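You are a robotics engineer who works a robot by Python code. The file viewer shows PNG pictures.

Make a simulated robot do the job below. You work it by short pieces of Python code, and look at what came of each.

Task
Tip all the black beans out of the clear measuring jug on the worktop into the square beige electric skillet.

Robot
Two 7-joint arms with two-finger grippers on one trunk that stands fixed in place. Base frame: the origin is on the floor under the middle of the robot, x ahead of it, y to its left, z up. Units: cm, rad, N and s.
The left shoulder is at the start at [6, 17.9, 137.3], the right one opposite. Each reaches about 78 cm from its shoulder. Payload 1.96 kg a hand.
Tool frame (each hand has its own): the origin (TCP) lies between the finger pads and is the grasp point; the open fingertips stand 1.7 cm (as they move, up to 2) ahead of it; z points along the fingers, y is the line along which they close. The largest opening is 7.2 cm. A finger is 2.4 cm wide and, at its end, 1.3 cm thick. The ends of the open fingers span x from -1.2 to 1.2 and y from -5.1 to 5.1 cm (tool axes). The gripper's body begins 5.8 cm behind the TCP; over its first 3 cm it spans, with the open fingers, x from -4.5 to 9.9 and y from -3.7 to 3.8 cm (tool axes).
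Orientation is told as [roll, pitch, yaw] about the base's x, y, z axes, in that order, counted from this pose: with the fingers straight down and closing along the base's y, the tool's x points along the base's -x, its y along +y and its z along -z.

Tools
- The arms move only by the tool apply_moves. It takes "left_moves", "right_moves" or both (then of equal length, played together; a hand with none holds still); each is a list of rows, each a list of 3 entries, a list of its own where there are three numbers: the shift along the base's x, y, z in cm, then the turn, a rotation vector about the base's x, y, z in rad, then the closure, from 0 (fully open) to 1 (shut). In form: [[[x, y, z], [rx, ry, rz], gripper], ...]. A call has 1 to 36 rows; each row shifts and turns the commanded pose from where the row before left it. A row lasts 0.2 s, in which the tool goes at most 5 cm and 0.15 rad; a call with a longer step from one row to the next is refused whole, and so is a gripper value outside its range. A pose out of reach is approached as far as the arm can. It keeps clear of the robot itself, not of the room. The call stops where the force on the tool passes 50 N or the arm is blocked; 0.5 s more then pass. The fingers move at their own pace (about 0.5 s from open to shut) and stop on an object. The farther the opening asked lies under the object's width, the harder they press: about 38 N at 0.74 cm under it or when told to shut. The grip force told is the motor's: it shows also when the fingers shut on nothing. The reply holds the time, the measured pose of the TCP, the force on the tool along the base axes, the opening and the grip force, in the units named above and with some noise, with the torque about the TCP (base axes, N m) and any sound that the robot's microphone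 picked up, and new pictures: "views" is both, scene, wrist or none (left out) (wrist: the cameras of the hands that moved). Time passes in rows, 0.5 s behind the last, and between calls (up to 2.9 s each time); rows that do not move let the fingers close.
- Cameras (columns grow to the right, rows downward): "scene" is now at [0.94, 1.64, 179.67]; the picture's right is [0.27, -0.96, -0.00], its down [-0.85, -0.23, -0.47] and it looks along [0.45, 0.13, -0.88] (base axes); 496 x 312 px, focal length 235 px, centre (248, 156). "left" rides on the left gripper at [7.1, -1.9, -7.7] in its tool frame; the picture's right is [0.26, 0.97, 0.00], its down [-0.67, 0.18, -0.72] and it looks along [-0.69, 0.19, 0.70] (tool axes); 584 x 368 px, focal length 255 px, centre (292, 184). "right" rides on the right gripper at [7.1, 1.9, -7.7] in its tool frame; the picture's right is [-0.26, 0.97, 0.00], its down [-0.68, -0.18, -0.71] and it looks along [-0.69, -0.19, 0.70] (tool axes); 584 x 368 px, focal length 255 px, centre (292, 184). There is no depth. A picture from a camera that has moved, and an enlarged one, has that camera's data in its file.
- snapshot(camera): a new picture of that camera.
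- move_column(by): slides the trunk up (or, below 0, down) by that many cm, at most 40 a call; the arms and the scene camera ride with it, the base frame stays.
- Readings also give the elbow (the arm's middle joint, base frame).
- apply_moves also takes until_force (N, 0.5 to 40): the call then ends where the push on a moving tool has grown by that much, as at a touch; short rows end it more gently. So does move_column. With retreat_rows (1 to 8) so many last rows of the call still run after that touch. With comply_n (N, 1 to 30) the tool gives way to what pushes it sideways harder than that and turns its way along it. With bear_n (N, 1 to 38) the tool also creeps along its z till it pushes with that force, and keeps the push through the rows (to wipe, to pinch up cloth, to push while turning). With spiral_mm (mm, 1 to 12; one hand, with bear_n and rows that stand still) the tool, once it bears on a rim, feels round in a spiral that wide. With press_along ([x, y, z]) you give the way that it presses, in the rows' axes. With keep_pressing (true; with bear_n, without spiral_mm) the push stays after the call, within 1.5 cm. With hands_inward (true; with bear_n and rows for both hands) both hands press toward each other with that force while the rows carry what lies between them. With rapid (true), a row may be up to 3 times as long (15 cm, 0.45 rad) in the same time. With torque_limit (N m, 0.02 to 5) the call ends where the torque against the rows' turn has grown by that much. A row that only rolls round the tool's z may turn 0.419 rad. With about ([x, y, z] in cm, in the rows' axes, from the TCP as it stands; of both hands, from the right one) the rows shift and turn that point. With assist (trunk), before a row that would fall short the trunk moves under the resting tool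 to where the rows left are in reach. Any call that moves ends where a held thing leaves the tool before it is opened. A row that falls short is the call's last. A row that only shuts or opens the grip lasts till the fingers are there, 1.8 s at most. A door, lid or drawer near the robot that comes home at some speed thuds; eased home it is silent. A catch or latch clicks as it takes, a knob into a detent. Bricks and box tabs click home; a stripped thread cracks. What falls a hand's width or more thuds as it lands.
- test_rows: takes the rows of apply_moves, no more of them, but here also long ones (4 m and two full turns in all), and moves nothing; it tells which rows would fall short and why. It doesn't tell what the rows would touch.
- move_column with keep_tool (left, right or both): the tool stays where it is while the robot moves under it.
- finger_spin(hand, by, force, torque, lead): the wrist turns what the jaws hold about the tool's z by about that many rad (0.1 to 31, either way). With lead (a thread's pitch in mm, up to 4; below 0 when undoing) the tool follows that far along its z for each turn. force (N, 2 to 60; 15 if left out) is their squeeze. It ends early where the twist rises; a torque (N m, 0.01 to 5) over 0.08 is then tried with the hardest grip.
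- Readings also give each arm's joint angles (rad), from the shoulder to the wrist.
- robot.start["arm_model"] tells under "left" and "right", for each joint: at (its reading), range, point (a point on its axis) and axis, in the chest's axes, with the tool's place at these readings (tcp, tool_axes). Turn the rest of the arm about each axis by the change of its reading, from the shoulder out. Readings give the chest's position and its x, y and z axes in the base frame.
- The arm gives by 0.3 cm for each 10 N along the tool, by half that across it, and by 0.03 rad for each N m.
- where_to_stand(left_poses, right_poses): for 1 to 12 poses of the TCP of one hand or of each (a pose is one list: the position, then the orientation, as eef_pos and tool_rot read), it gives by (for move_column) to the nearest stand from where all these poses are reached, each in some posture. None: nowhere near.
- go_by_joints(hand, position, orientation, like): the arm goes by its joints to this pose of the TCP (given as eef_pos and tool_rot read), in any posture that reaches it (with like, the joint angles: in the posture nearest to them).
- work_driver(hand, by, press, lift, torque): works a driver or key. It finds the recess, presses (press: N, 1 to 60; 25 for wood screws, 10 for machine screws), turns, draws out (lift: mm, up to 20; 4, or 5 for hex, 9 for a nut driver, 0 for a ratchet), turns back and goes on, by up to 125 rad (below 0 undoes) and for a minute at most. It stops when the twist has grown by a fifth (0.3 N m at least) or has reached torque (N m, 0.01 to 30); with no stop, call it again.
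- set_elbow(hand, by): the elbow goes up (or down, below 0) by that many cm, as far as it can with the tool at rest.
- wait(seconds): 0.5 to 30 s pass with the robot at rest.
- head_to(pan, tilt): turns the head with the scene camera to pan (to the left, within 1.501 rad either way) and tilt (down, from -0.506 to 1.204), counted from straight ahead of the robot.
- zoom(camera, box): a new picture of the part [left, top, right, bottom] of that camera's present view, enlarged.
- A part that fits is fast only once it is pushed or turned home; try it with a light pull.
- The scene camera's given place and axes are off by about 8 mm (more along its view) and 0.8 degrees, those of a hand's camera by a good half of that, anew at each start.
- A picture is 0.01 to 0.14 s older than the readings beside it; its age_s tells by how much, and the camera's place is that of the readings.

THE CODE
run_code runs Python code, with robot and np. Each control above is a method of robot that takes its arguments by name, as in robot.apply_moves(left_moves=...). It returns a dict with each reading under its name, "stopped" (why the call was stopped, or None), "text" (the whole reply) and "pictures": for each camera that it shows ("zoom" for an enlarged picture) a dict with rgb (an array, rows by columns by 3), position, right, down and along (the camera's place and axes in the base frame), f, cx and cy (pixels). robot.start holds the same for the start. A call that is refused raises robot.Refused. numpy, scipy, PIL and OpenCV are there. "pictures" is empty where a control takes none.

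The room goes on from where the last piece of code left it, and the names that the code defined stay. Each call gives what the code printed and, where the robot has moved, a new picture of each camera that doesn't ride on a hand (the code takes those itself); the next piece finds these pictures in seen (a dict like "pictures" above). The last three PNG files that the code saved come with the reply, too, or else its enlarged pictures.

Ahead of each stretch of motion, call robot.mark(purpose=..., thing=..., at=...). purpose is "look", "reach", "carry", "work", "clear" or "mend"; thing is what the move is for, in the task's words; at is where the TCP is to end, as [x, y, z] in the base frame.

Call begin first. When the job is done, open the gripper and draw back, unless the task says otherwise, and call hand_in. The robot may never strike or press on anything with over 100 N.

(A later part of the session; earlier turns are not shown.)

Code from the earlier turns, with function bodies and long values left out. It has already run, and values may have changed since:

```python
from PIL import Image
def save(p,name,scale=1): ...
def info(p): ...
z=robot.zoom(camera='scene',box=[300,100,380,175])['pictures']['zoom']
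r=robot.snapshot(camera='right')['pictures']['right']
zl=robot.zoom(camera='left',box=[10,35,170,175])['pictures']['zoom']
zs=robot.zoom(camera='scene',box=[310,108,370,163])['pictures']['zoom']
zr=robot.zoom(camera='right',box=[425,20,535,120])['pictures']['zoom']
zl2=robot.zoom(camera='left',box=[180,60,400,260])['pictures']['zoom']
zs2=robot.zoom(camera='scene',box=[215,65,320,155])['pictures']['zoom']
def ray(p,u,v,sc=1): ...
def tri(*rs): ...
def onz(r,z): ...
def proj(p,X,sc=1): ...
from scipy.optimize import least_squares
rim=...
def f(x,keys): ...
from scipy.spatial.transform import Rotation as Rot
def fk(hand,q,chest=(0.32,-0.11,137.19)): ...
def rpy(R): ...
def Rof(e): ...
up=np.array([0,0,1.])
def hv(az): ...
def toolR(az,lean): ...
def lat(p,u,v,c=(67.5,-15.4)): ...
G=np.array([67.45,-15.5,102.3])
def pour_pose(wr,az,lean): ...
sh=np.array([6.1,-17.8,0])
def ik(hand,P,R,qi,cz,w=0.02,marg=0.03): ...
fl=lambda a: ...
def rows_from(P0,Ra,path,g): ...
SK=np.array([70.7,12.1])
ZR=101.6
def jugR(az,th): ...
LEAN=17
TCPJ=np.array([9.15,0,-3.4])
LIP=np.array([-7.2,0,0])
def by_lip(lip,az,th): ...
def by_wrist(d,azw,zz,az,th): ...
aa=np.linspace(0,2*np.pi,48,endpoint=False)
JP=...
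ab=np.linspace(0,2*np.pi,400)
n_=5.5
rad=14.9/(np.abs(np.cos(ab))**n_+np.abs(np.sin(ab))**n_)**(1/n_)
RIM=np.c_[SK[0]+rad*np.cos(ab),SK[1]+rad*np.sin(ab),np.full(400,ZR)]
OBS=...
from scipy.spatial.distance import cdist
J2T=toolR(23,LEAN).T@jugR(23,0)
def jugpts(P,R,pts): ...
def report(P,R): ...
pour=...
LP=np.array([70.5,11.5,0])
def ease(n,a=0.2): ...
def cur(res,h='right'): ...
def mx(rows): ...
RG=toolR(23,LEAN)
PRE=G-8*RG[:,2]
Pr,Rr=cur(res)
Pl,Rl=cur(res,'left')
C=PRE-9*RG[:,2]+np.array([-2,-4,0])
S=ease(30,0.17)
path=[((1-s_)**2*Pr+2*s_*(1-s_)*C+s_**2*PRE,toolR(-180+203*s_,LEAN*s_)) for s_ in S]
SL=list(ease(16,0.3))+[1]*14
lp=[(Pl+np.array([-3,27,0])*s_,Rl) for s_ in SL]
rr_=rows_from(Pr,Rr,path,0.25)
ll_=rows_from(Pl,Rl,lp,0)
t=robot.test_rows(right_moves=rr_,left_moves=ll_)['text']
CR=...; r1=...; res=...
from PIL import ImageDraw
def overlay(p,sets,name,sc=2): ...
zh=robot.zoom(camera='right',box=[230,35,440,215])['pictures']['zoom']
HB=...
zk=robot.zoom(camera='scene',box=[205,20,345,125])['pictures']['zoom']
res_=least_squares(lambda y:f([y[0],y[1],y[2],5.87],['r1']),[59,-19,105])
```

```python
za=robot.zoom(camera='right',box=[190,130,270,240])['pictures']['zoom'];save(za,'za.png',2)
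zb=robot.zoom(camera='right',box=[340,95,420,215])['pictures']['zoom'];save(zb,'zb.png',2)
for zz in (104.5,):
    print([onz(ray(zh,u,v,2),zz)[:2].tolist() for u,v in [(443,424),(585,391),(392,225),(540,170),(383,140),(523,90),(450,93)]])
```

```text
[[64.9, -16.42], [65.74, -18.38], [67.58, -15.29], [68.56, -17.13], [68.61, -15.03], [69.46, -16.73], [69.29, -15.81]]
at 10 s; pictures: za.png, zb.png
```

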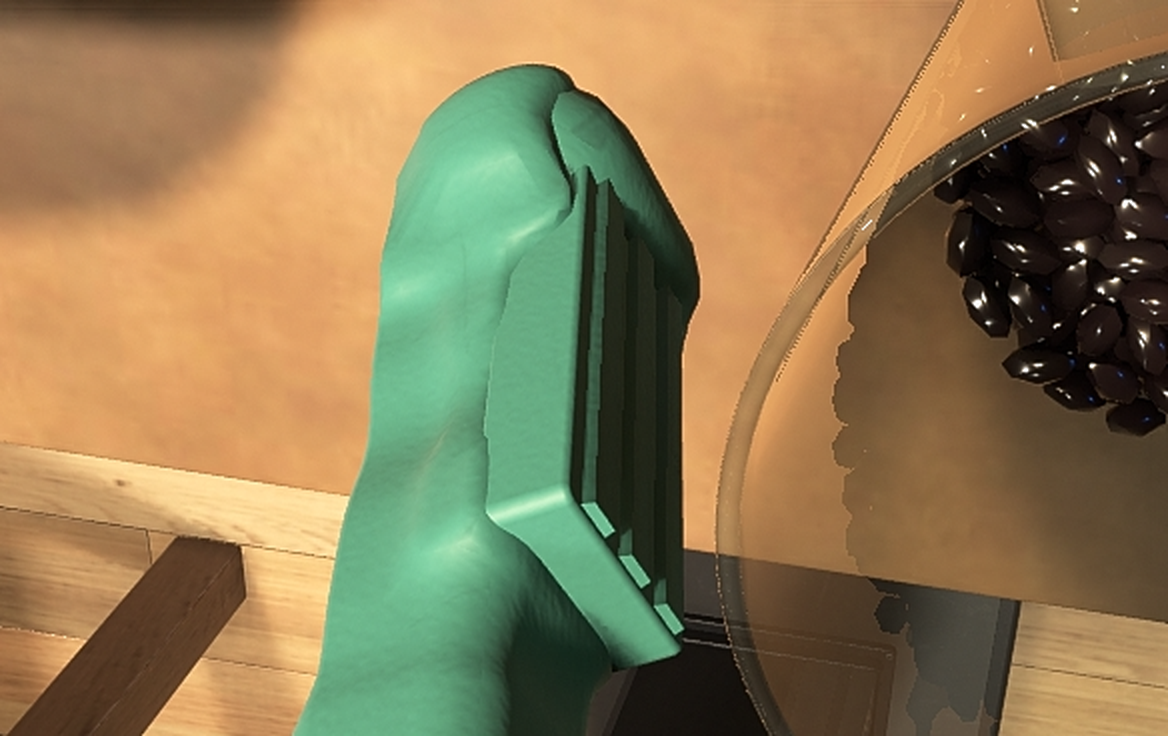

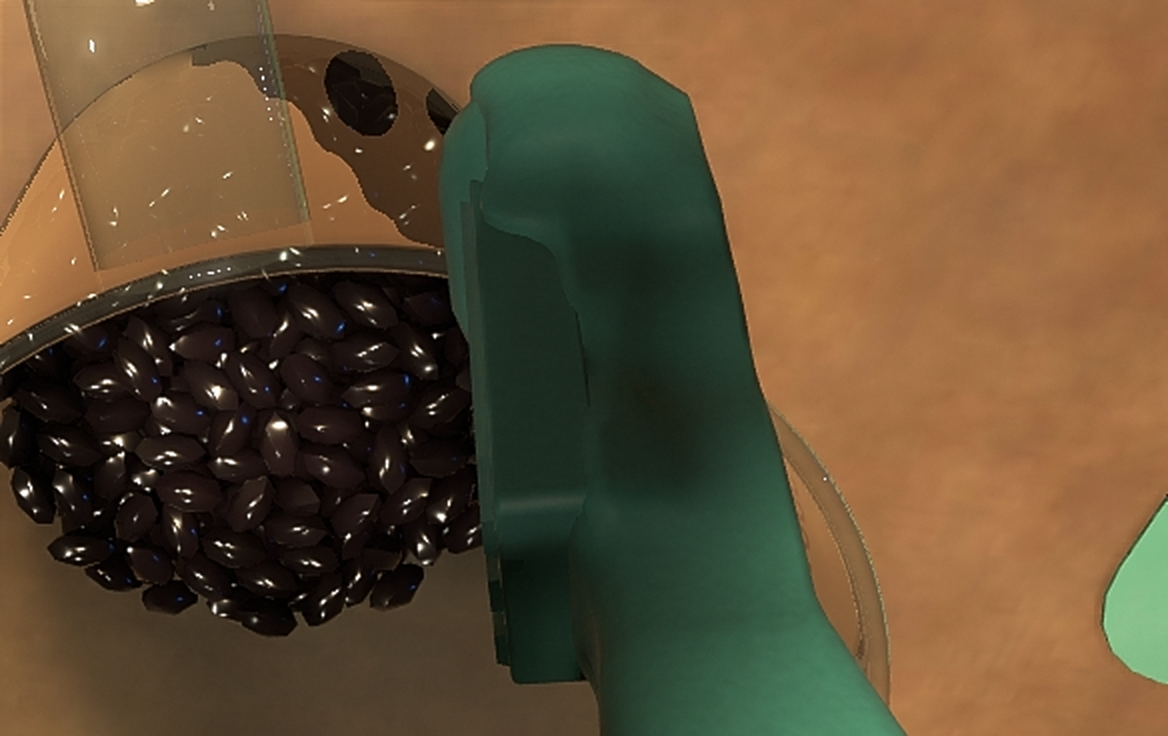

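```python
Pm,Rm=cur(res)
obs=[(za,567,486,1,-1),(za,682,652,-1,-1),(zb,497,503,1,1),(zb,512,683,-1,1)]
def g(x):
    o=[]
    for p,u,v,sx,sy in obs:
        X=Pm+Rm@(np.array([sx*x[2],sy*2.8,-x[3]])-np.array([x[0],x[1],0]))
        o+=list(proj(p,X,2)[0]-[u,v])
    return o
q=least_squares(g,[0,0,1,1.5]);print(q.x.round(2),q.fun.round(1))
print('cam in tool',(Rm.T@(np.array(za['position'])-Pm)).round(2), 'offset in base',(Rm@np.array([q.x[0],q.x[1],0])).round(2))
print('handle root',tri(ray(zh,514,407,2),ray(zr,642,580,2)),tri(ray(zh,514,407,2),ray(zl,565,595,2)),tri(ray(zh,514,407,2),ray(zs,448,138,2)))
print('light',tri(ray(r1,162,357,2),ray(zl2,591,89,2),ray(zk,435,569,2)))
print('sk handle',tri(ray(r1,256,110,2),ray(zr,1065,447,2)),tri(ray(r1,256,110,2),ray(zk,713,360,2)))
```

```text
[ 0.87 -0.16  0.9   0.86] [ 0.1 -0.4 -0.7 -2.9 -0.5  0.3  1.2  3. ]
cam in tool [ 7.11  2.05 -7.69] offset in base [0.71 0.47 0.25]
handle root (array([ 64.78, -17.01, 103.85]), [0.56, 0.56]) (array([ 65.18, -17.48, 104.09]), [0.04, 0.04]) (array([ 64.91, -17.32, 103.09]), [0.21, 0.21])
light (array([51.52,  9.63, 93.6 ]), [0.2, 0.21, 0.14])
sk handle (array([67.03, -1.69, 98.17]), [0.38, 0.38]) (array([67.09, -2.92, 98.84]), [0.32, 0.32])
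at 10 s; pictures: none, as the robot has not moved
```

```python
def tool_on_y(p,u,v,y,off=np.zeros(3)):
    o,d=ray(p,u,v,2);o=Rm.T@(o-Pm)+off;d=Rm.T@d
    return (o+d*(y-o[1])/d[1]).round(2)
for yy in (2.7,2.8,2.9):
    def g(x):
        o=[]
        for p,u,v,sx,sy in obs:
            X=Pm+Rm@(np.array([sx*x[2],sy*yy,-x[3]])-np.array([x[0],x[1],0]))
            o+=list(proj(p,X,2)[0]-[u,v])
        return o
    q=least_squares(g,[0,0,1,1.5]);off=np.array([q.x[0],q.x[1],0])
    print(yy,q.x.round(2),[tool_on_y(za,u,v,-yy,off).tolist() for u,v in [(567,486),(682,652),(587,168),(595,95),(640,150),(692,245)]])
# joint fit: camera mount errors + rim + points
cams={'zl':'L','zr':'R','zs':'S','r1':'R'}
def cray(p,u,v,sc,e):
    o,d=ray(p,u,v,sc);B=np.c_[p['right'],p['down'],p['along']]
    return o+B@e[:3],Rot.from_rotvec(B@e[3:]).apply(d)
PT=[[('L',zl2,591,89),('S',zs2,453,552),('R',r1,162,357),('S',zk,435,569)],
[('L',zl2,631,165),('S',zs2,423,494),('S',zk,404,507)],
[('R',zr,1065,447),('S',zs2,720,353),('R',r1,256,110),('S',zk,713,360)],
[('L',zl,565,595),('R',zr,642,580),('S',zs,448,138),('R',zh,514,407)],
[('L',zl,165,183),('R',zr,565,228),('S',zs,570,437)],
[('L',zl,765,510),('R',zr,510,530),('S',zs,335,210)],
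[('R',r,750,118),('S',z,766,562),('R',r1,933,402)]]
def full(x):
    E={'L':x[0:6],'R':x[6:12],'S':x[12:18]};c=x[18:22];o=[]
    for k,sg in (('L',.55),('R',.55),('S',1)):
        o+=list(E[k][:3]/(0.55*sg))+list(E[k][3:]/(0.01*sg))
    for k in cams:
        p,pts=rim[k]
        for u,v in pts:
            oo,d=cray(p,u,v,2,E[cams[k]]);P=oo+d*(c[2]-oo[2])/d[2];o.append((np.hypot(P[0]-c[0],P[1]-c[1])-c[3])/0.12)
    for i,ob in enumerate(PT):
        X=x[22+3*i:25+3*i]
        for k,p,u,v in ob:
            oo,d=cray(p,u,v,2,E[k]);o+=list(np.cross(X-oo,d)/0.2)
    return o
x0=np.r_[np.zeros(18),59.4,-19.3,105.4,5.9,np.concatenate([tri(*[ray(p,u,v,2) for k,p,u,v in ob])[0] for ob in PT])]
q=least_squares(full,x0,loss='soft_l1');X=q.x
print(X[:18].reshape(3,6).round(3),X[18:22].round(2),X[22:].reshape(-1,3).round(2),q.cost,sep='\n')
B=np.c_[r1['right'],r1['down'],r1['along']];print('R cam offset in tool',(Rm.T@B@X[6:9]).round(2))
print([onz(cray(zh,u,v,2,X[6:12]),X[33])[:2].tolist() for u,v in [(443,424),(585,391),(392,225),(540,170),(383,140),(523,90),(450,93)]])
```

```text
2.7 [ 0.58 -0.22  0.87  1.11] [[0.87, -2.7, -1.11], [-0.88, -2.7, -1.12], [1.49, -2.7, 1.14], [1.61, -2.7, 1.77], [0.94, -2.7, 1.99], [-0.03, -2.7, 2.01]]
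2.8 [ 0.87 -0.16  0.9   0.86] [[0.9, -2.8, -0.87], [-0.92, -2.8, -0.88], [1.54, -2.8, 1.46], [1.67, -2.8, 2.13], [0.97, -2.8, 2.35], [-0.03, -2.8, 2.37]]
2.9 [ 1.16 -0.09  0.93  0.62] [[0.94, -2.9, -0.62], [-0.95, -2.9, -0.63], [1.6, -2.9, 1.79], [1.73, -2.9, 2.48], [1.01, -2.9, 2.71], [-0.03, -2.9, 2.73]]
[[-0.048 -0.069  0.143 -0.     0.     0.   ]
 [-0.112  0.244  0.144 -0.002 -0.005  0.003]
 [ 0.129 -0.144 -0.539 -0.     0.003 -0.011]]
[ 59.58 -19.52 105.44   5.91]
[[ 51.5    9.5   94.08]
 [ 53.63  12.08  96.34]
 [ 66.78  -3.12  99.65]
 [ 64.85 -17.25 104.24]
 [ 52.93 -22.26 105.46]
 [ 68.39 -15.74  94.42]
 [ 55.32 -37.82  91.32]]
10.669319352505141
R cam offset in tool [-0.23 -0.18 -0.07]
[[64.47, -16.29], [65.32, -18.28], [67.2, -15.15], [68.2, -17.03], [68.26, -14.89], [69.11, -16.62], [68.94, -15.69]]
at 10 s; pictures: none, as the robot has not moved
```

```python
G=np.array([68.25,-15.85,102.2])
robot.mark(purpose='reach',thing='clear measuring jug',at=fl(G))
path=[(Pm+(G-Pm)*s_,RG) for s_ in ease(8,0.3)]
res=robot.apply_moves(right_moves=rows_from(Pm,CR,path,0.25),views='wrist');print(res['text'])
CP,CR=path[-1]
r2=res['pictures']['right'];save(r2,'r2.png',2)
zs3=robot.zoom(camera='scene',box=[325,45,395,125])['pictures']['zoom'];save(zs3,'zs3.png',2)
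l2=robot.snapshot(camera='left')['pictures']['left'];save(l2,'l2.png',2)
```

```text
clock: 12.0
left_eef_pos: [36.55, 33.57, 109.47]
left_tool_rot: [0.001, 0.001, -0.001]
left_wrist_force: [0.1, 0.1, -0.6]
left_ft_torque: [-0.03, 0.03, -0.01]
left_width: 7.19
left_grip_force: 0.1
left_joint angles: [0.187, 0.12, -0.305, 2.07, 0.044, 0.956, -0.515]
left_elbow: [12.29, 20.23, 143.64]
right_eef_pos: [68.33, -16.0, 102.15]
right_tool_rot: [0.0, 0.291, -2.744]
right_wrist_force: [0.1, -0.2, -0.4]
right_ft_torque: [0.02, 0.01, 0.04]
right_width: 5.41
right_grip_force: 0.1
right_joint angles: [-0.22, 1.199, -0.634, 0.716, -2.361, -1.107, -0.646]
right_elbow: [31.79, -13.86, 124.48]
right joints allow a turn about the tool's z of: [3.665, -2.443]
trunk travel left (down, up): [-71.8, 27.2]
chest position: [0.28, -0.0, 117.16]
chest axes: [[1.0, 0.0, -0.0023], [0.0, 1.0, -0.0005], [0.0023, 0.0005, 1.0]]
head pan, tilt: [0.269, 1.084]
at 12 s; pictures: scene, r2.png, zs3.png, l2.png
```

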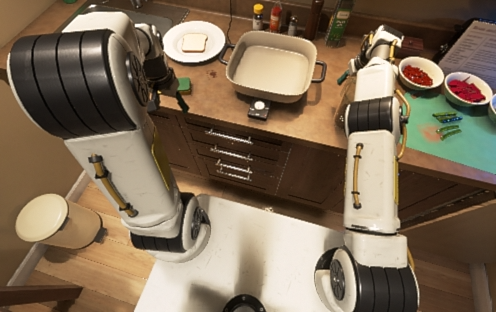

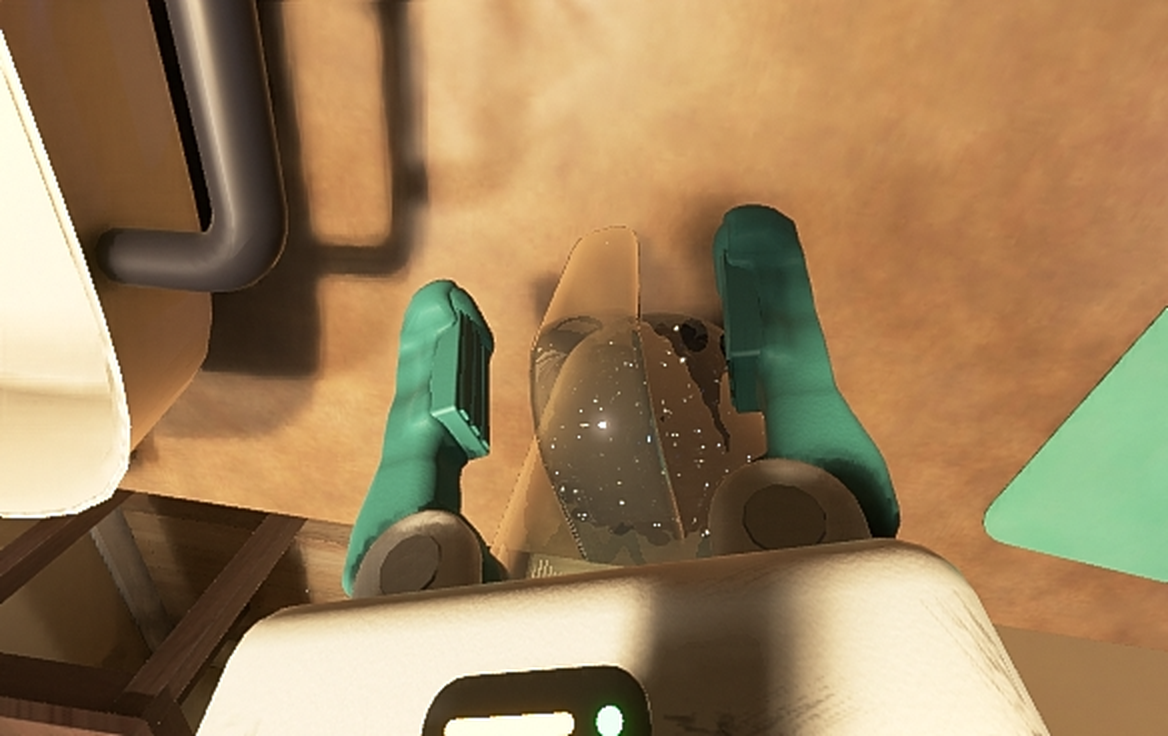

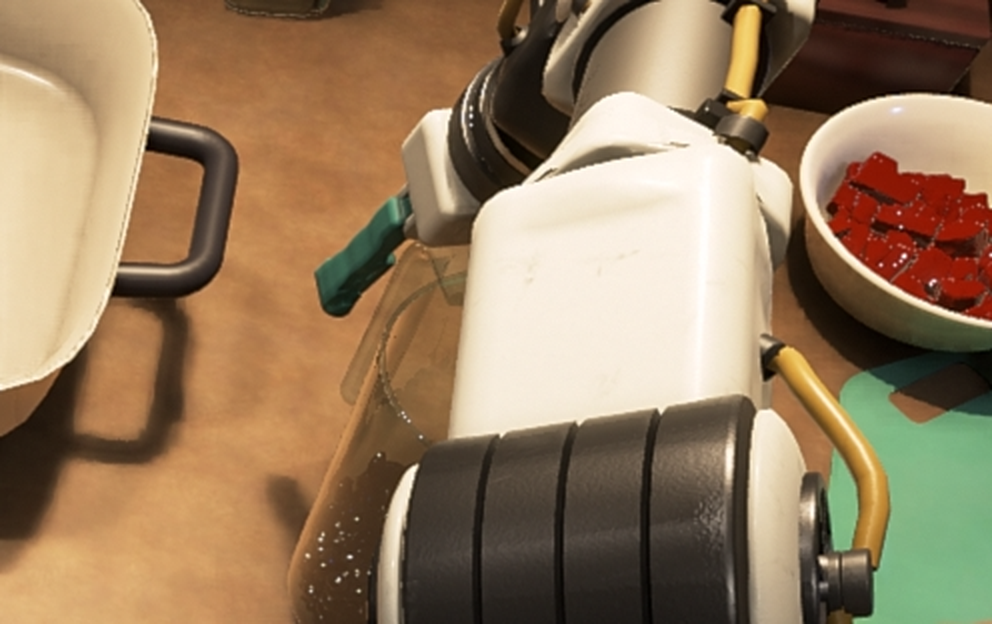

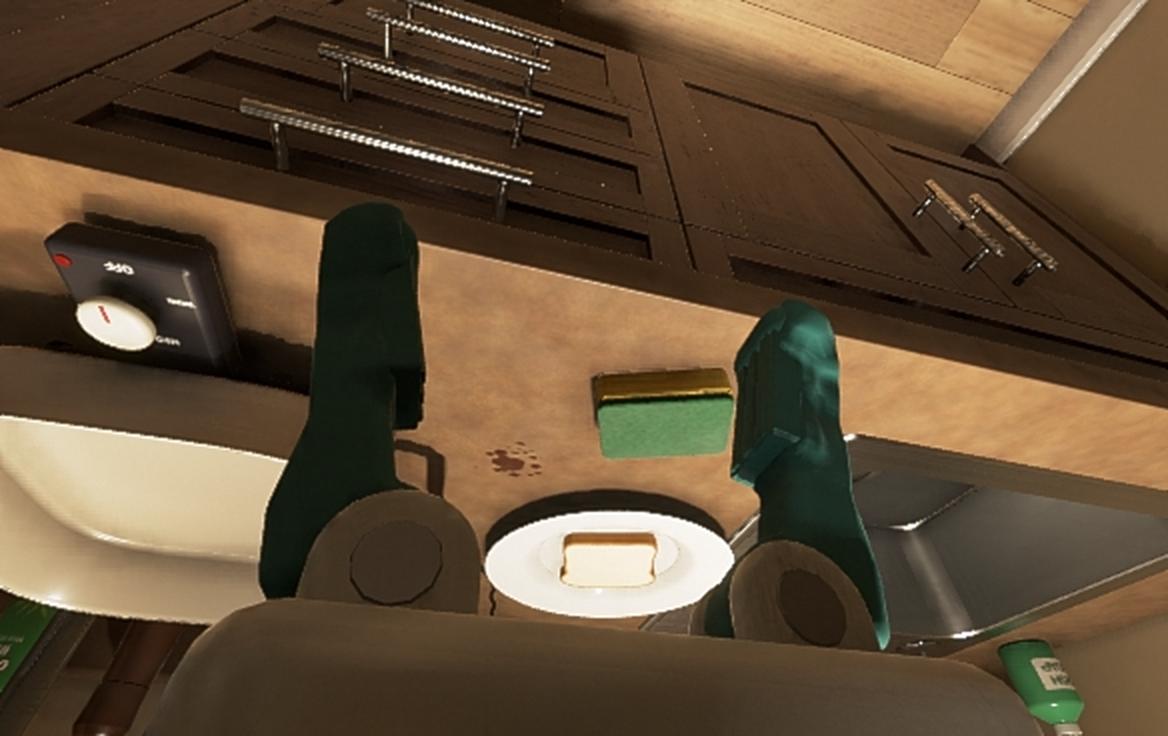

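```python
Pm,Rm=cur(res)
for yc in (-0.2,0,0.2):
  print(yc,'L',[tool_on_y(r2,u,v,yc-1.05).tolist() for u,v in [(572,252),(552,300),(535,345),(532,400),(545,470),(583,555)]])
  print(yc,'R',[tool_on_y(r2,u,v,yc+1.05).tolist() for u,v in [(638,240),(639,280),(638,320),(645,380),(660,450),(682,535)]])
print('bottom',tri(ray(r2,607,240,2),ray(zl,765,510,2)),tri(ray(r2,607,240,2),ray(zr,510,530,2)))
FP=np.array([Pm+Rm@np.array([x_,y_,z_]) for x_ in(-1.2,1.2) for y_ in(-2.8,-4.1) for z_ in(1.7,0)])
overlay(zs3,[(FP,'red'),(jugpts(G,RG,HB),'lime'),(jugpts(G,RG,JP[:48]),'blue')],'o1.png')
```

```text
-0.2 L [[-2.74, -1.25, 8.22], [-1.04, -1.25, 3.26], [-0.16, -1.25, 0.53], [-0.28, -1.25, -1.01], [-1.3, -1.25, -2.05], [-4.24, -1.25, -2.56]]
-0.2 R [[-7.61, 0.85, 15.84], [-4.95, 0.85, 8.69], [-2.77, 0.85, 3.73], [-2.75, 0.85, 1.27], [-4.53, 0.85, 0.27], [-8.55, 0.85, -0.26]]
0 L [[-2.11, -1.05, 7.18], [-0.52, -1.05, 2.54], [0.3, -1.05, -0.01], [0.19, -1.05, -1.45], [-0.76, -1.05, -2.43], [-3.51, -1.05, -2.9]]
0 R [[-4.69, 1.05, 11.12], [-2.56, 1.05, 5.39], [-0.81, 1.05, 1.41], [-0.79, 1.05, -0.56], [-2.22, 1.05, -1.36], [-5.44, 1.05, -1.78]]
0.2 L [[-1.48, -0.85, 6.14], [0.01, -0.85, 1.82], [0.77, -0.85, -0.56], [0.67, -0.85, -1.9], [-0.22, -0.85, -2.81], [-2.78, -0.85, -3.25]]
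0.2 R [[-1.76, 1.25, 6.4], [-0.17, 1.25, 2.09], [1.15, 1.25, -0.9], [1.16, 1.25, -2.38], [0.09, 1.25, -2.99], [-2.33, 1.25, -3.31]]
bottom (array([ 68.47, -16.03,  94.18]), [0.12, 0.12]) (array([ 68.2 , -15.69,  94.45]), [0.53, 0.53])
at 12 s; pictures: o1.png
```

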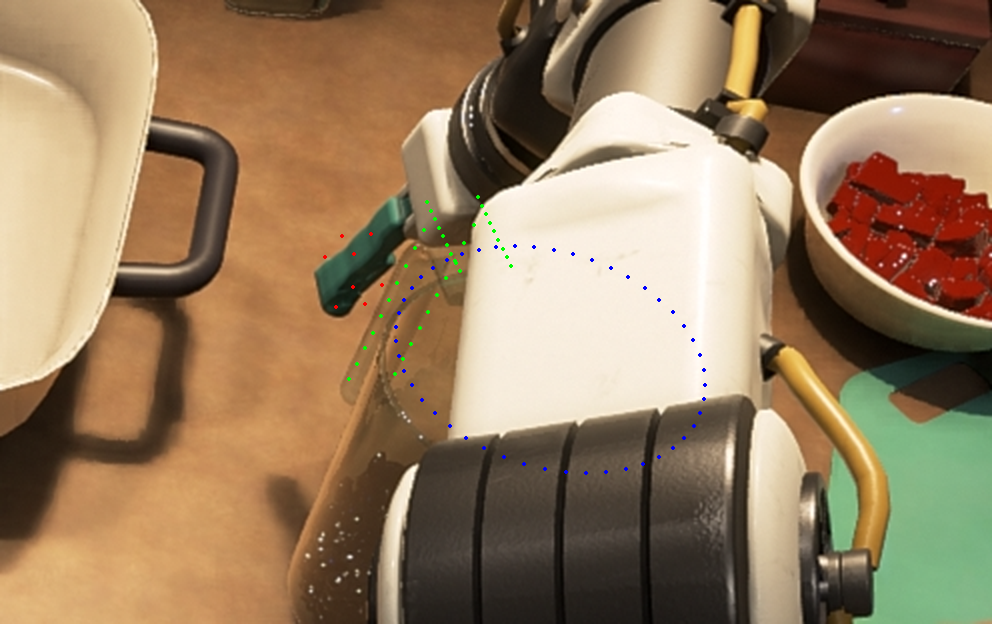

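```python
robot.mark(purpose='reach',thing='clear measuring jug',at=fl(G))
res=robot.apply_moves(right_moves=[[[0,0,0],[0,0,0],1.0]],views='wrist');print(res['text'])
r3=res['pictures']['right'];save(r3,'r3.png',2);PG,RGm=cur(res)
if 1.5<res['right_width']<2.6:
    L1=G+up*6-hv(10)*1.5
    robot.mark(purpose='carry',thing='clear measuring jug',at=fl(L1))
    path=[(G+up*6*s_-hv(10)*1.5*s_**2,RG) for s_ in ease(7,0.35)]
    res=robot.apply_moves(right_moves=rows_from(CP,CR,path,1),views='wrist');print(res['text'])
    CP,CR=path[-1]
    r4=res['pictures']['right'];save(r4,'r4.png',2)
```

```text
clock: 13.4
left_eef_pos: [36.55, 33.6, 109.47]
left_tool_rot: [0.001, 0.002, -0.001]
left_wrist_force: [0.5, 0.0, 0.7]
left_mean force: [-0.06, -0.02, 0.02]
left_ft_torque: [-0.02, 0.0, 0.0]
left_width: 7.19
left_grip_force: 0.0
left_joint angles: [0.187, 0.12, -0.305, 2.07, 0.044, 0.955, -0.515]
left_elbow: [12.29, 20.23, 143.64]
right_eef_pos: [68.37, -15.97, 102.14]
right_tool_rot: [0.0, 0.291, -2.742]
right_wrist_force: [0.7, 0.5, 0.8]
right_mean force: [0.08, 0.01, -0.03]
right_ft_torque: [0.03, 0.08, -0.01]
right_width: 2.19
right_grip_force: 38.2
right_joint angles: [-0.218, 1.204, -0.634, 0.703, -2.361, -1.115, -0.644]
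right_elbow: [32.13, -14.02, 124.18]
right joints allow a turn about the tool's z of: [3.665, -2.443]
trunk travel left (down, up): [-71.8, 27.2]
chest position: [0.25, -0.03, 117.21]
chest axes: [[1.0, 0.0, -0.0025], [0.0, 1.0, -0.0006], [0.0025, 0.0006, 1.0]]
head pan, tilt: [0.269, 1.084]
clock: 15.2
left_eef_pos: [36.55, 33.58, 109.48]
left_tool_rot: [0.001, 0.002, -0.001]
left_wrist_force: [-1.5, -0.3, 0.5]
left_ft_torque: [-0.02, 0.02, 0.01]
left_width: 7.19
left_grip_force: 0.2
left_joint angles: [0.187, 0.122, -0.305, 2.072, 0.045, 0.953, -0.515]
left_elbow: [12.61, 20.08, 143.78]
right_eef_pos: [66.88, -16.35, 108.16]
right_tool_rot: [0.001, 0.296, -2.742]
right_wrist_force: [-0.4, 0.0, -2.7]
right_ft_torque: [0.02, -0.04, 0.0]
right_width: 2.19
right_grip_force: 37.7
right_joint angles: [-0.239, 1.038, -0.611, 0.815, -2.436, -1.161, -0.649]
right_elbow: [30.55, -13.85, 128.55]
right joints allow a turn about the tool's z of: [3.665, -2.443]
trunk travel left (down, up): [-71.8, 27.2]
chest position: [0.3, 0.05, 117.28]
chest axes: [[1.0, 0.0, -0.0025], [0.0, 1.0, -0.0004], [0.0025, 0.0004, 1.0]]
head pan, tilt: [0.269, 1.084]
at 15 s; pictures: scene, r3.png, r4.png
```

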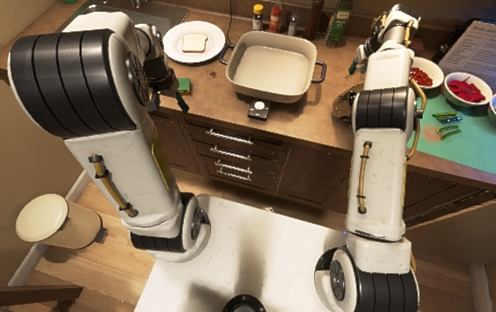

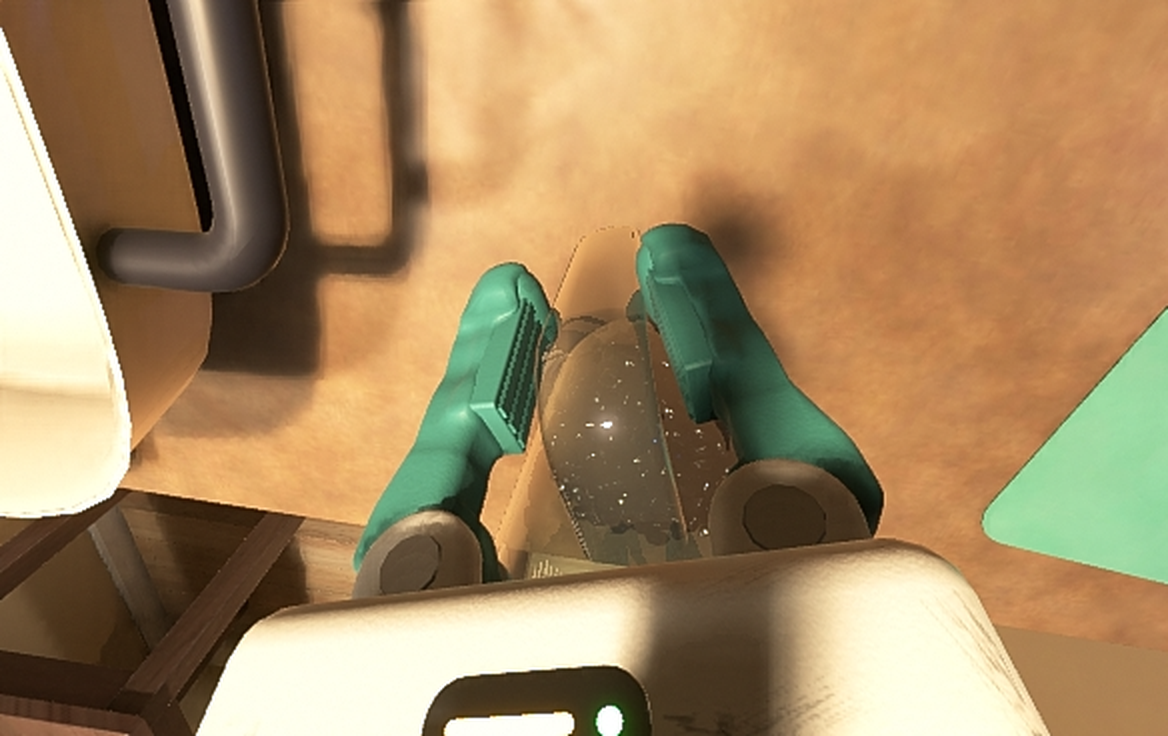

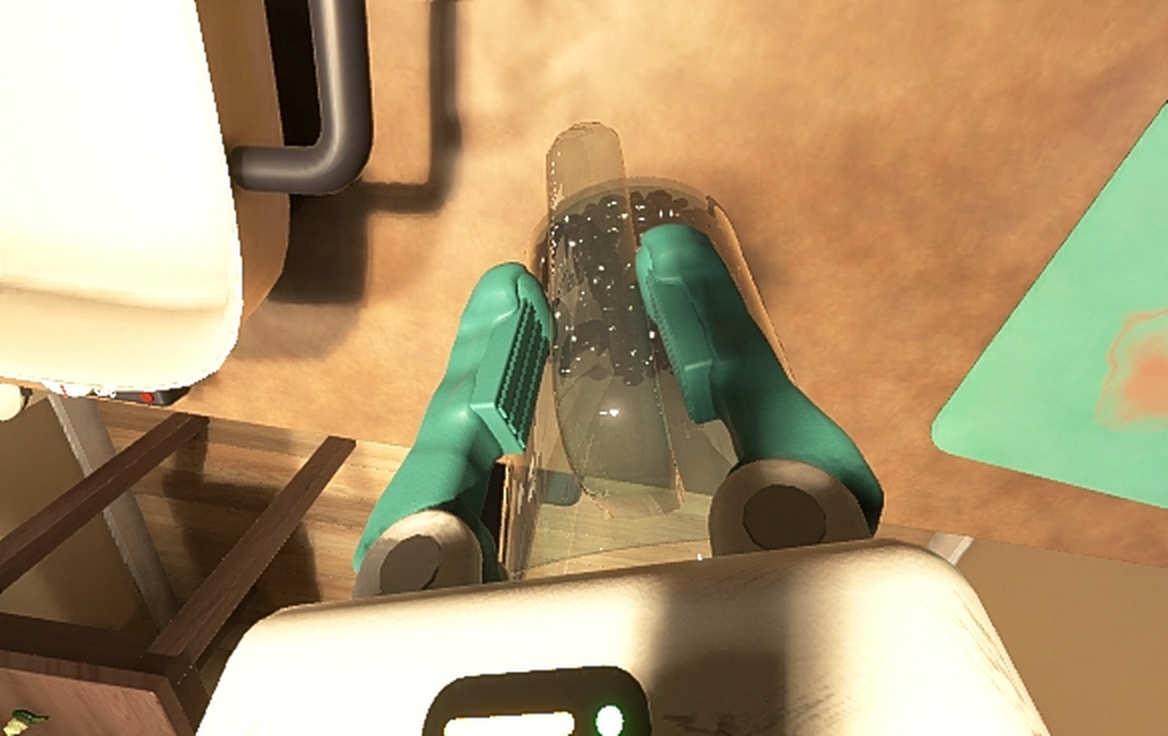

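```python
zs4=robot.zoom(camera='scene',box=[315,50,395,135])['pictures']['zoom'];save(zs4,'zs4.png',2)
zr4=robot.zoom(camera='right',box=[200,40,440,300])['pictures']['zoom'];save(zr4,'zr4.png',2)
Pm,Rm=cur(res)
# overlay hypotheses: pivot about the fingertips
def pivoted(P,R,pts,ang,pz=1.2,px=0):
    X=(jugpts(P,R,pts)-P)@R; c=np.array([px,0,pz])
    X=Rot.from_rotvec([0,np.radians(ang),0]).apply(X-c)+c
    return P+X@R.T
for ang in (25,30,35,40,45): print(ang,pivoted(Pm,Rm,JP,ang)[:,2].min().round(1),proj(r4,pivoted(Pm,Rm,[[9.2,0,-11.3],[4.8,0,-15]],ang),2).round(0).tolist())
print(proj(r3,jugpts(PG,RGm,[[9.2,0,-11.3],[4.8,0,-15]]),2).round(0).tolist())
```

```text
25 91.0 [[580.0, 162.0], [605.0, 205.0]]
30 90.3 [[575.0, 144.0], [599.0, 181.0]]
35 89.8 [[569.0, 127.0], [593.0, 156.0]]
40 89.4 [[563.0, 110.0], [587.0, 130.0]]
45 89.1 [[557.0, 92.0], [580.0, 104.0]]
[[600.0, 241.0], [627.0, 314.0]]
at 15 s; pictures: zs4.png, zr4.png
```

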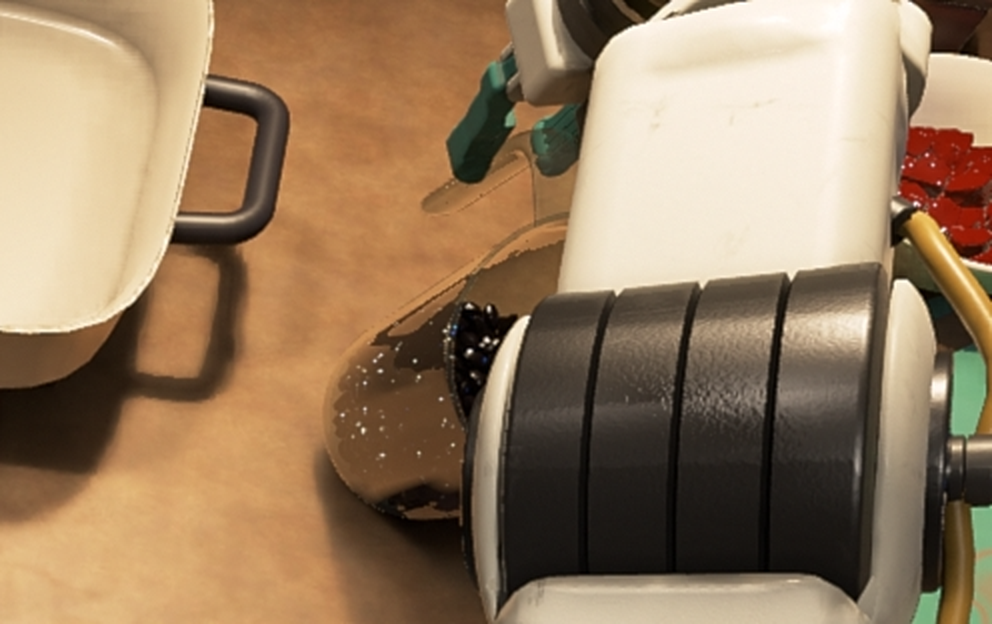

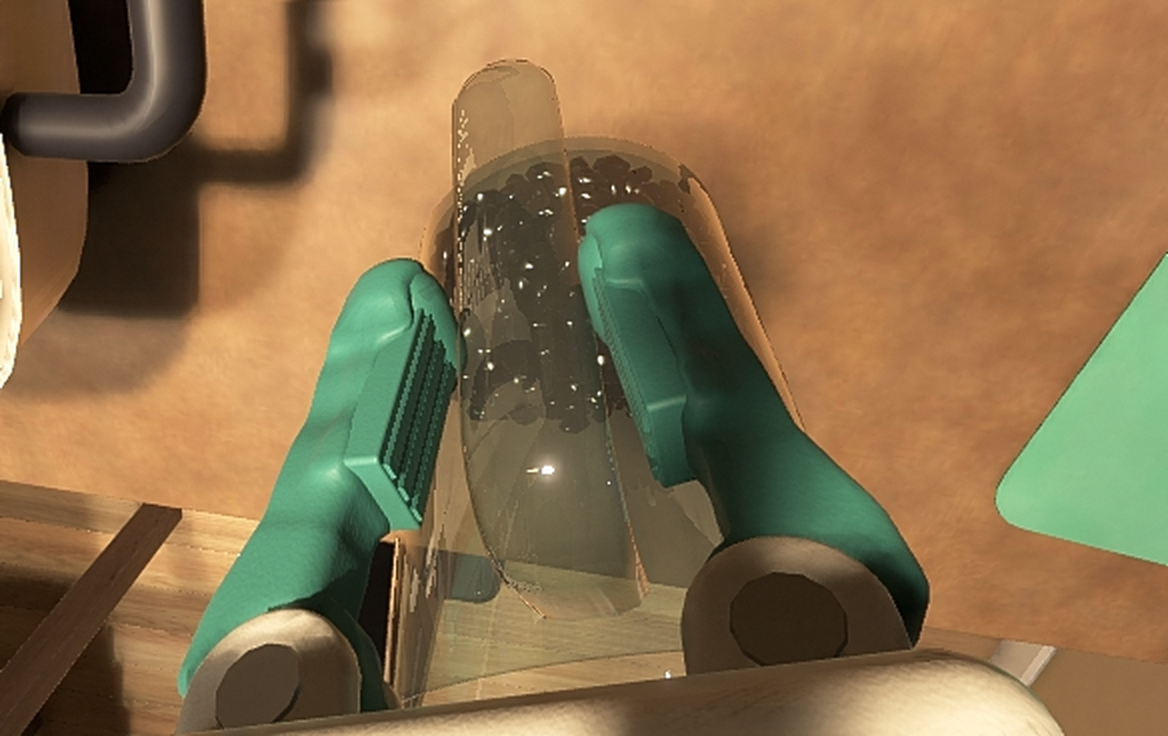

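```python
sn=robot.snapshot(camera='right');print([k for k in sn])
r5=sn['pictures']['right']
def tool_on_x(p,u,v,x,off=np.zeros(3)):
    o,d=ray(p,u,v,2);o=Rm.T@(o-Pm)+off;d=Rm.T@d
    return (o+d*(x-o[0])/d[0]).round(2).tolist()
for dx in (0,0.5):
    print(dx,[tool_on_x(zr4,u,v,x,np.array([dx,-0.2,0])) for u,v,x in [(378,460,.88),(422,522,-.88),(423,312,.8),(648,408,.88),(665,487,-.88),(600,272,.8),(420,270,1),(583,240,1),(462,345,-1)]])
# jug model in jug frame (origin rim centre)
def circ(r_,z_,n=72): 
    a=np.linspace(0,2*np.pi,n,endpoint=False);return np.c_[r_*np.cos(a),r_*np.sin(a),np.full(n,z_)]
HB=np.array([[rr,tt,-1.1] for rr in np.arange(5.7,8.4,0.5) for tt in(-1.05,1.05)]+[[9.25,tt,zz] for zz in np.arange(-11.3,-2,1.) for tt in(-1.05,1.05)])
J0=np.array([59.95,-19.67,105.45]);JR0=jugR(23.5,0)
def jset(O,JR): return [(O+circ(5.9,0)@JR.T,'red'),(O+circ(4.85,-14.6)@JR.T,'blue'),(O+HB@JR.T,'lime')]
overlay(zh,jset(J0,JR0),'o1.png');overlay(r3,jset(J0,JR0),'o2.png')
def hang(P,R,ang,c=np.array([0,0,1.4]),sl=np.zeros(3)):
    Q=Rot.from_rotvec([0,np.radians(ang),0]).as_matrix()
    return P+R@(Q@(RGm.T@(J0-PG)-c)+c+sl),R@Q@RGm.T@JR0
overlay(zr4,jset(*hang(Pm,Rm,32)),'o3.png')
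```

```text
['stopped', 'text', 'taken', 'pictures']
0 [[0.88, -1.67, -1.79], [-0.88, -1.74, -1.53], [0.8, -1.35, 1.22], [0.88, 1.76, -1.74], [-0.88, 1.79, -1.61], [0.8, 1.45, 1.24], [1.0, -1.4, 2.08], [1.0, 1.28, 1.87], [-1.0, -1.33, 2.44]]
0.5 [[0.88, -1.94, -1.32], [-0.88, -1.95, -1.15], [0.8, -1.59, 1.91], [0.88, 1.76, -1.27], [-0.88, 1.8, -1.23], [0.8, 1.43, 1.94], [1.0, -1.65, 2.87], [1.0, 1.24, 2.64], [-1.0, -1.52, 3.05]]
at 15 s; pictures: o1.png, o2.png, o3.png
```

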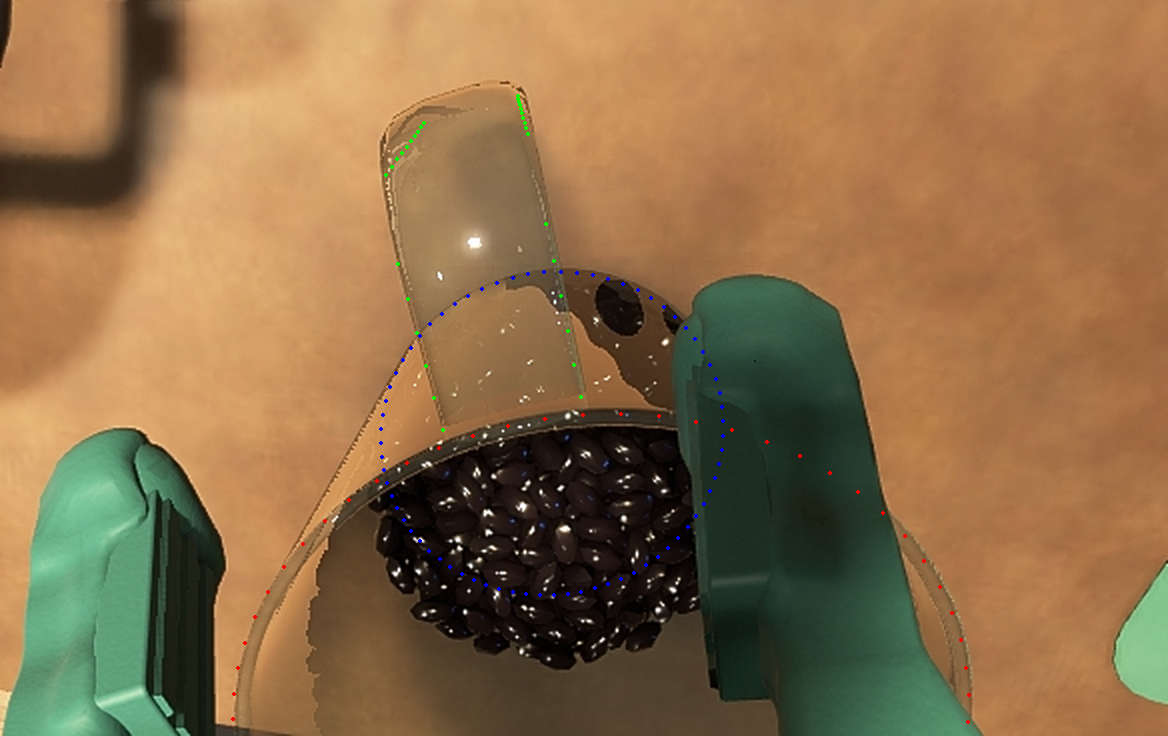

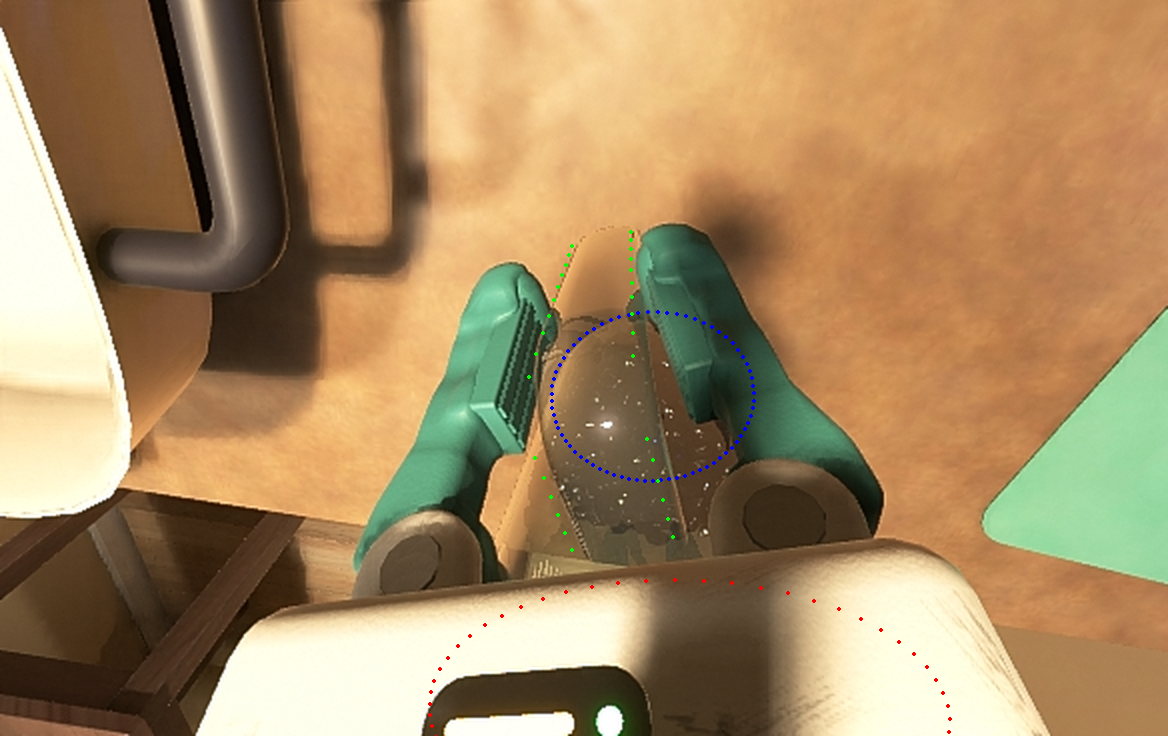

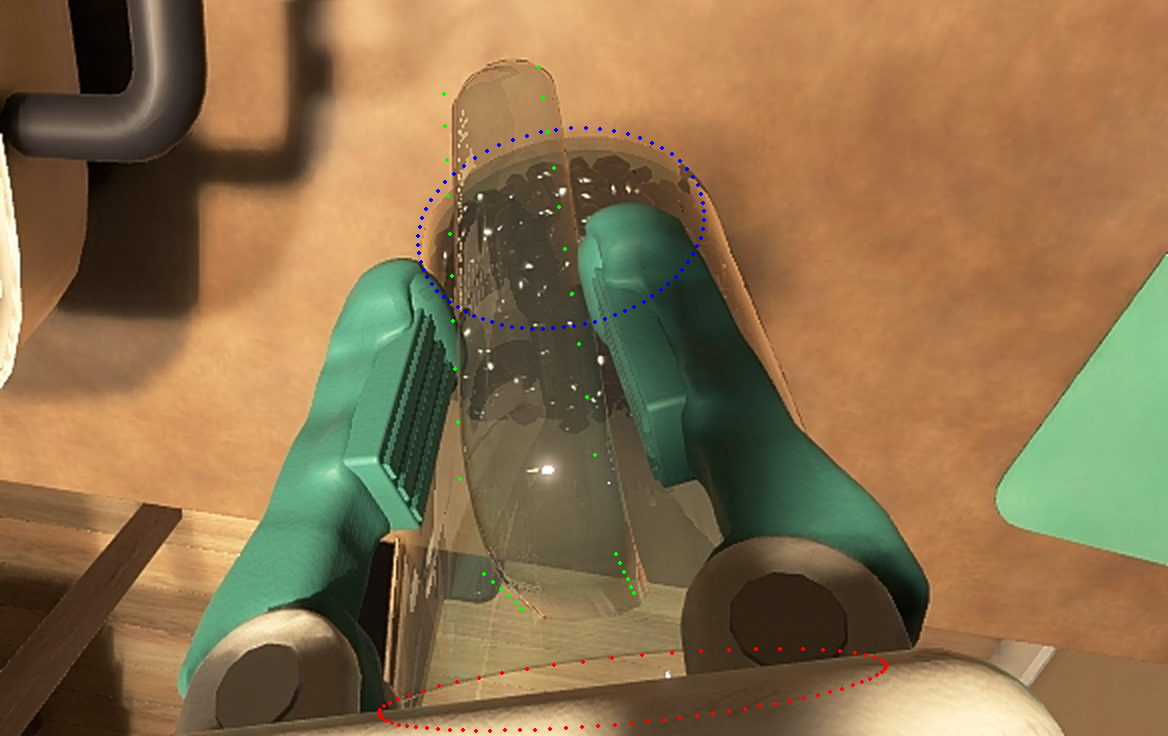

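```python
from scipy.interpolate import PchipInterpolator as PI
cp=np.array([0,0,1.5])
pinch0=G+RG@cp; pinch_now=CP+CR@cp
h=hv(23)
EV=np.array([13.8,10.4])   # foot edge -> pinch, in the jug's (h,up)
def e2p(phi):
    a=np.radians(phi);return h*(EV[0]*np.cos(a)-EV[1]*np.sin(a))+up*(EV[0]*np.sin(a)+EV[1]*np.cos(a))
edge0=pinch0-e2p(0)
from scipy.optimize import brentq
phi0=brentq(lambda p:edge0[2]+e2p(p)[2]-pinch_now[2],0,50);edge_now=pinch_now-e2p(phi0);print(phi0,edge0,edge_now)
SHIFT=np.array([-2.65,-0.3,0]);edge1=edge0+SHIFT
ks=[0,0.2,0.4,0.55,0.8,1]
fphi=PI(ks,[phi0,21,11,5,2,0]);fe=PI(ks,[0,-0.03,0.0,0.22,0.68,1]);fl_=PI(ks,[17,24,30,26,18,12])
path=[]
for s_ in ease(22,0.2):
    R=toolR(23,float(fl_(s_)));P=edge_now+(edge1-edge_now)*float(fe(s_))+e2p(float(fphi(s_)))-R@cp
    path.append((P,R))
print([round(float(np.hypot(*(P-18.8*R[:,2]-sh)[:2])),1) for P,R in path])
rows=rows_from(CP,CR,path,1);print(mx(rows));t=robot.test_rows(right_moves=rows)['text'];print(t)
if t.startswith('every'):
    robot.mark(purpose='mend',thing='clear measuring jug',at=fl(path[-1][0]))
    res=robot.apply_moves(right_moves=rows,until_force=14,views='wrist');print(res['text'])
    CP,CR=path[-1];print(CP)
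    r6=res['pictures']['right'];overlay(r6,jset(J0+SHIFT,JR0),'o1.png')
```

```text
34.63299679681599 [ 55.95072738 -21.07073148  90.36554287] [ 62.16501218 -18.06635722  90.36554287]
[55.7, 55.9, 56.2, 56.6, 57.0, 57.2, 57.2, 57.2, 57.3, 57.6, 57.8, 57.7, 57.5, 57.3, 57.0, 56.7, 56.5, 56.3, 56.2, 56.1, 56.0, 56.0]
(np.float64(1.132431293051848), np.float64(0.038553759715278024))
every row is in reach
clock: 22.1
left_eef_pos: [36.55, 33.6, 109.47]
left_tool_rot: [0.001, 0.002, -0.001]
left_wrist_force: [-0.1, -0.3, -0.7]
left_ft_torque: [0.0, 0.01, -0.01]
left_width: 7.19
left_grip_force: 0.1
left_joint angles: [0.187, 0.122, -0.305, 2.072, 0.045, 0.953, -0.515]
left_elbow: [12.19, 19.77, 143.51]
right_eef_pos: [65.75, -16.16, 102.24]
right_tool_rot: [0.0, 0.207, -2.738]
right_wrist_force: [0.3, 0.4, -1.2]
right_ft_torque: [-0.07, -0.09, 0.07]
right_width: 2.19
right_grip_force: 37.9
right_joint angles: [-0.264, 1.131, -0.632, 0.843, -2.423, -1.138, -0.661]
right_elbow: [31.45, -12.8, 126.14]
right joints allow a turn about the tool's z of: [3.665, -2.443]
trunk travel left (down, up): [-71.8, 27.2]
chest position: [0.3, 0.08, 117.29]
chest axes: [[1.0, 0.0, -0.0025], [0.0, 1.0, -0.0006], [0.0025, 0.0006, 1.0]]
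head pan, tilt: [0.269, 1.084]
[ 65.71661878 -16.10049827 102.23276427]
at 22 s; pictures: scene, o1.png
```

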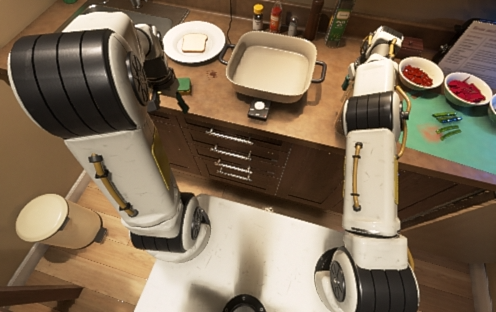

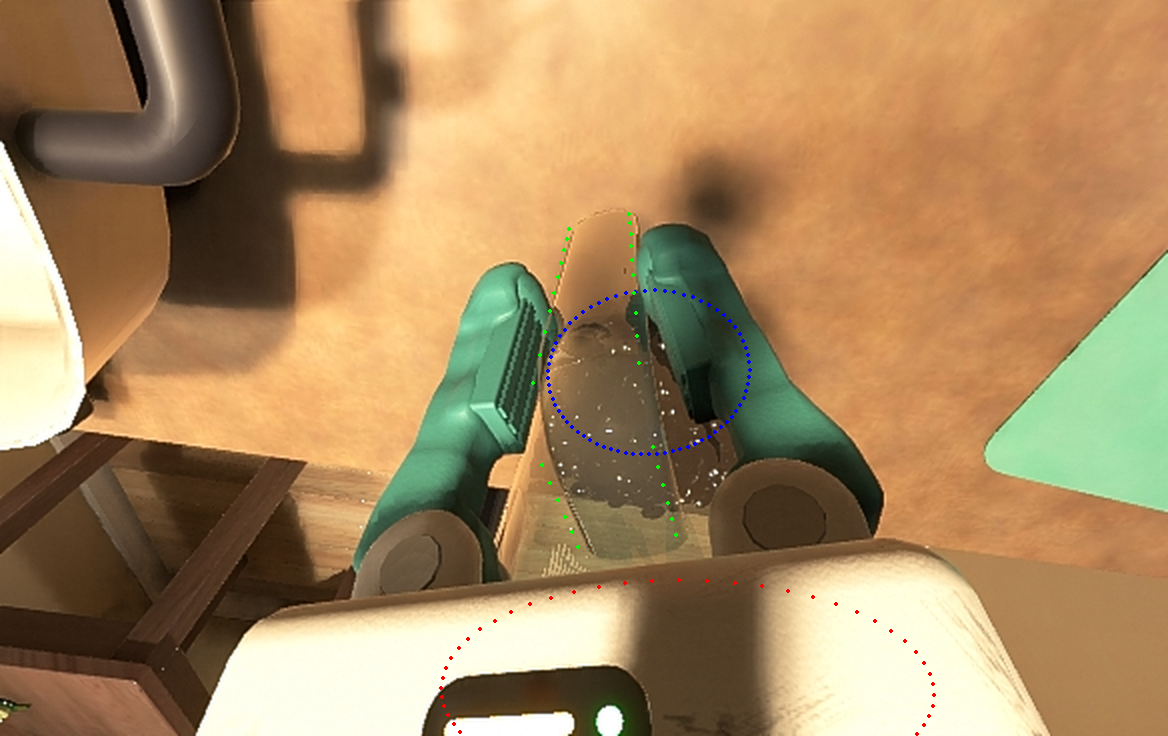

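```python
J1=J0+SHIFT+np.array([0.03,-0.1,0])
LEAN=2;TCPJ=np.array([7.15,0,-2.0]);RG=toolR(23,LEAN);J2T=RG.T@jugR(23,0)
G2=J1+JR0@TCPJ;print(G2,np.hypot(*(G2-18.8*RG[:,2]-sh)[:2]))
path=[(CP,CR)]*2+[(CP+(G2-CP)*s_,toolR(23,12+(LEAN-12)*s_)) for s_ in ease(6,0.35)]
rows=rows_from(CP,CR,path,0.36);t=robot.test_rows(right_moves=rows)['text'];print(t)
if t.startswith('every'):
    robot.mark(purpose='mend',thing='clear measuring jug',at=fl(G2))
    res=robot.apply_moves(right_moves=rows,views='wrist');print(res['text'])
    CP,CR=path[-1]
    r7=res['pictures']['right'];overlay(r7,jset(J1,JR0),'o1.png')
    zs5=robot.zoom(camera='scene',box=[320,50,390,130])['pictures']['zoom'];save(zs5,'zs5.png',2)
```

```text
[ 63.88697953 -17.21894416 103.45      ] 57.183948415468564
every row is in reach
clock: 24.8
left_eef_pos: [36.54, 33.58, 109.48]
left_tool_rot: [0.001, 0.001, -0.001]
left_wrist_force: [0.6, -0.6, 0.0]
left_ft_torque: [0.02, 0.0, 0.0]
left_width: 7.19
left_grip_force: 0.0
left_joint angles: [0.187, 0.122, -0.305, 2.072, 0.045, 0.953, -0.515]
left_elbow: [12.23, 20.06, 143.6]
right_eef_pos: [63.99, -17.45, 103.45]
right_tool_rot: [-0.002, 0.033, -2.743]
right_wrist_force: [0.9, -0.9, -0.3]
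right_ft_torque: [-0.01, -0.02, 0.01]
right_width: 4.59
right_grip_force: 0.0
right_joint angles: [-0.223, 1.199, -0.677, 0.663, -2.489, -1.381, -0.581]
right_elbow: [31.87, -14.41, 124.34]
right joints allow a turn about the tool's z of: [3.665, -2.443]
trunk travel left (down, up): [-71.8, 27.2]
chest position: [0.28, 0.06, 117.28]
chest axes: [[1.0, 0.0, -0.0023], [0.0, 1.0, -0.0004], [0.0023, 0.0004, 1.0]]
head pan, tilt: [0.269, 1.084]
at 25 s; pictures: scene, o1.png, zs5.png
```

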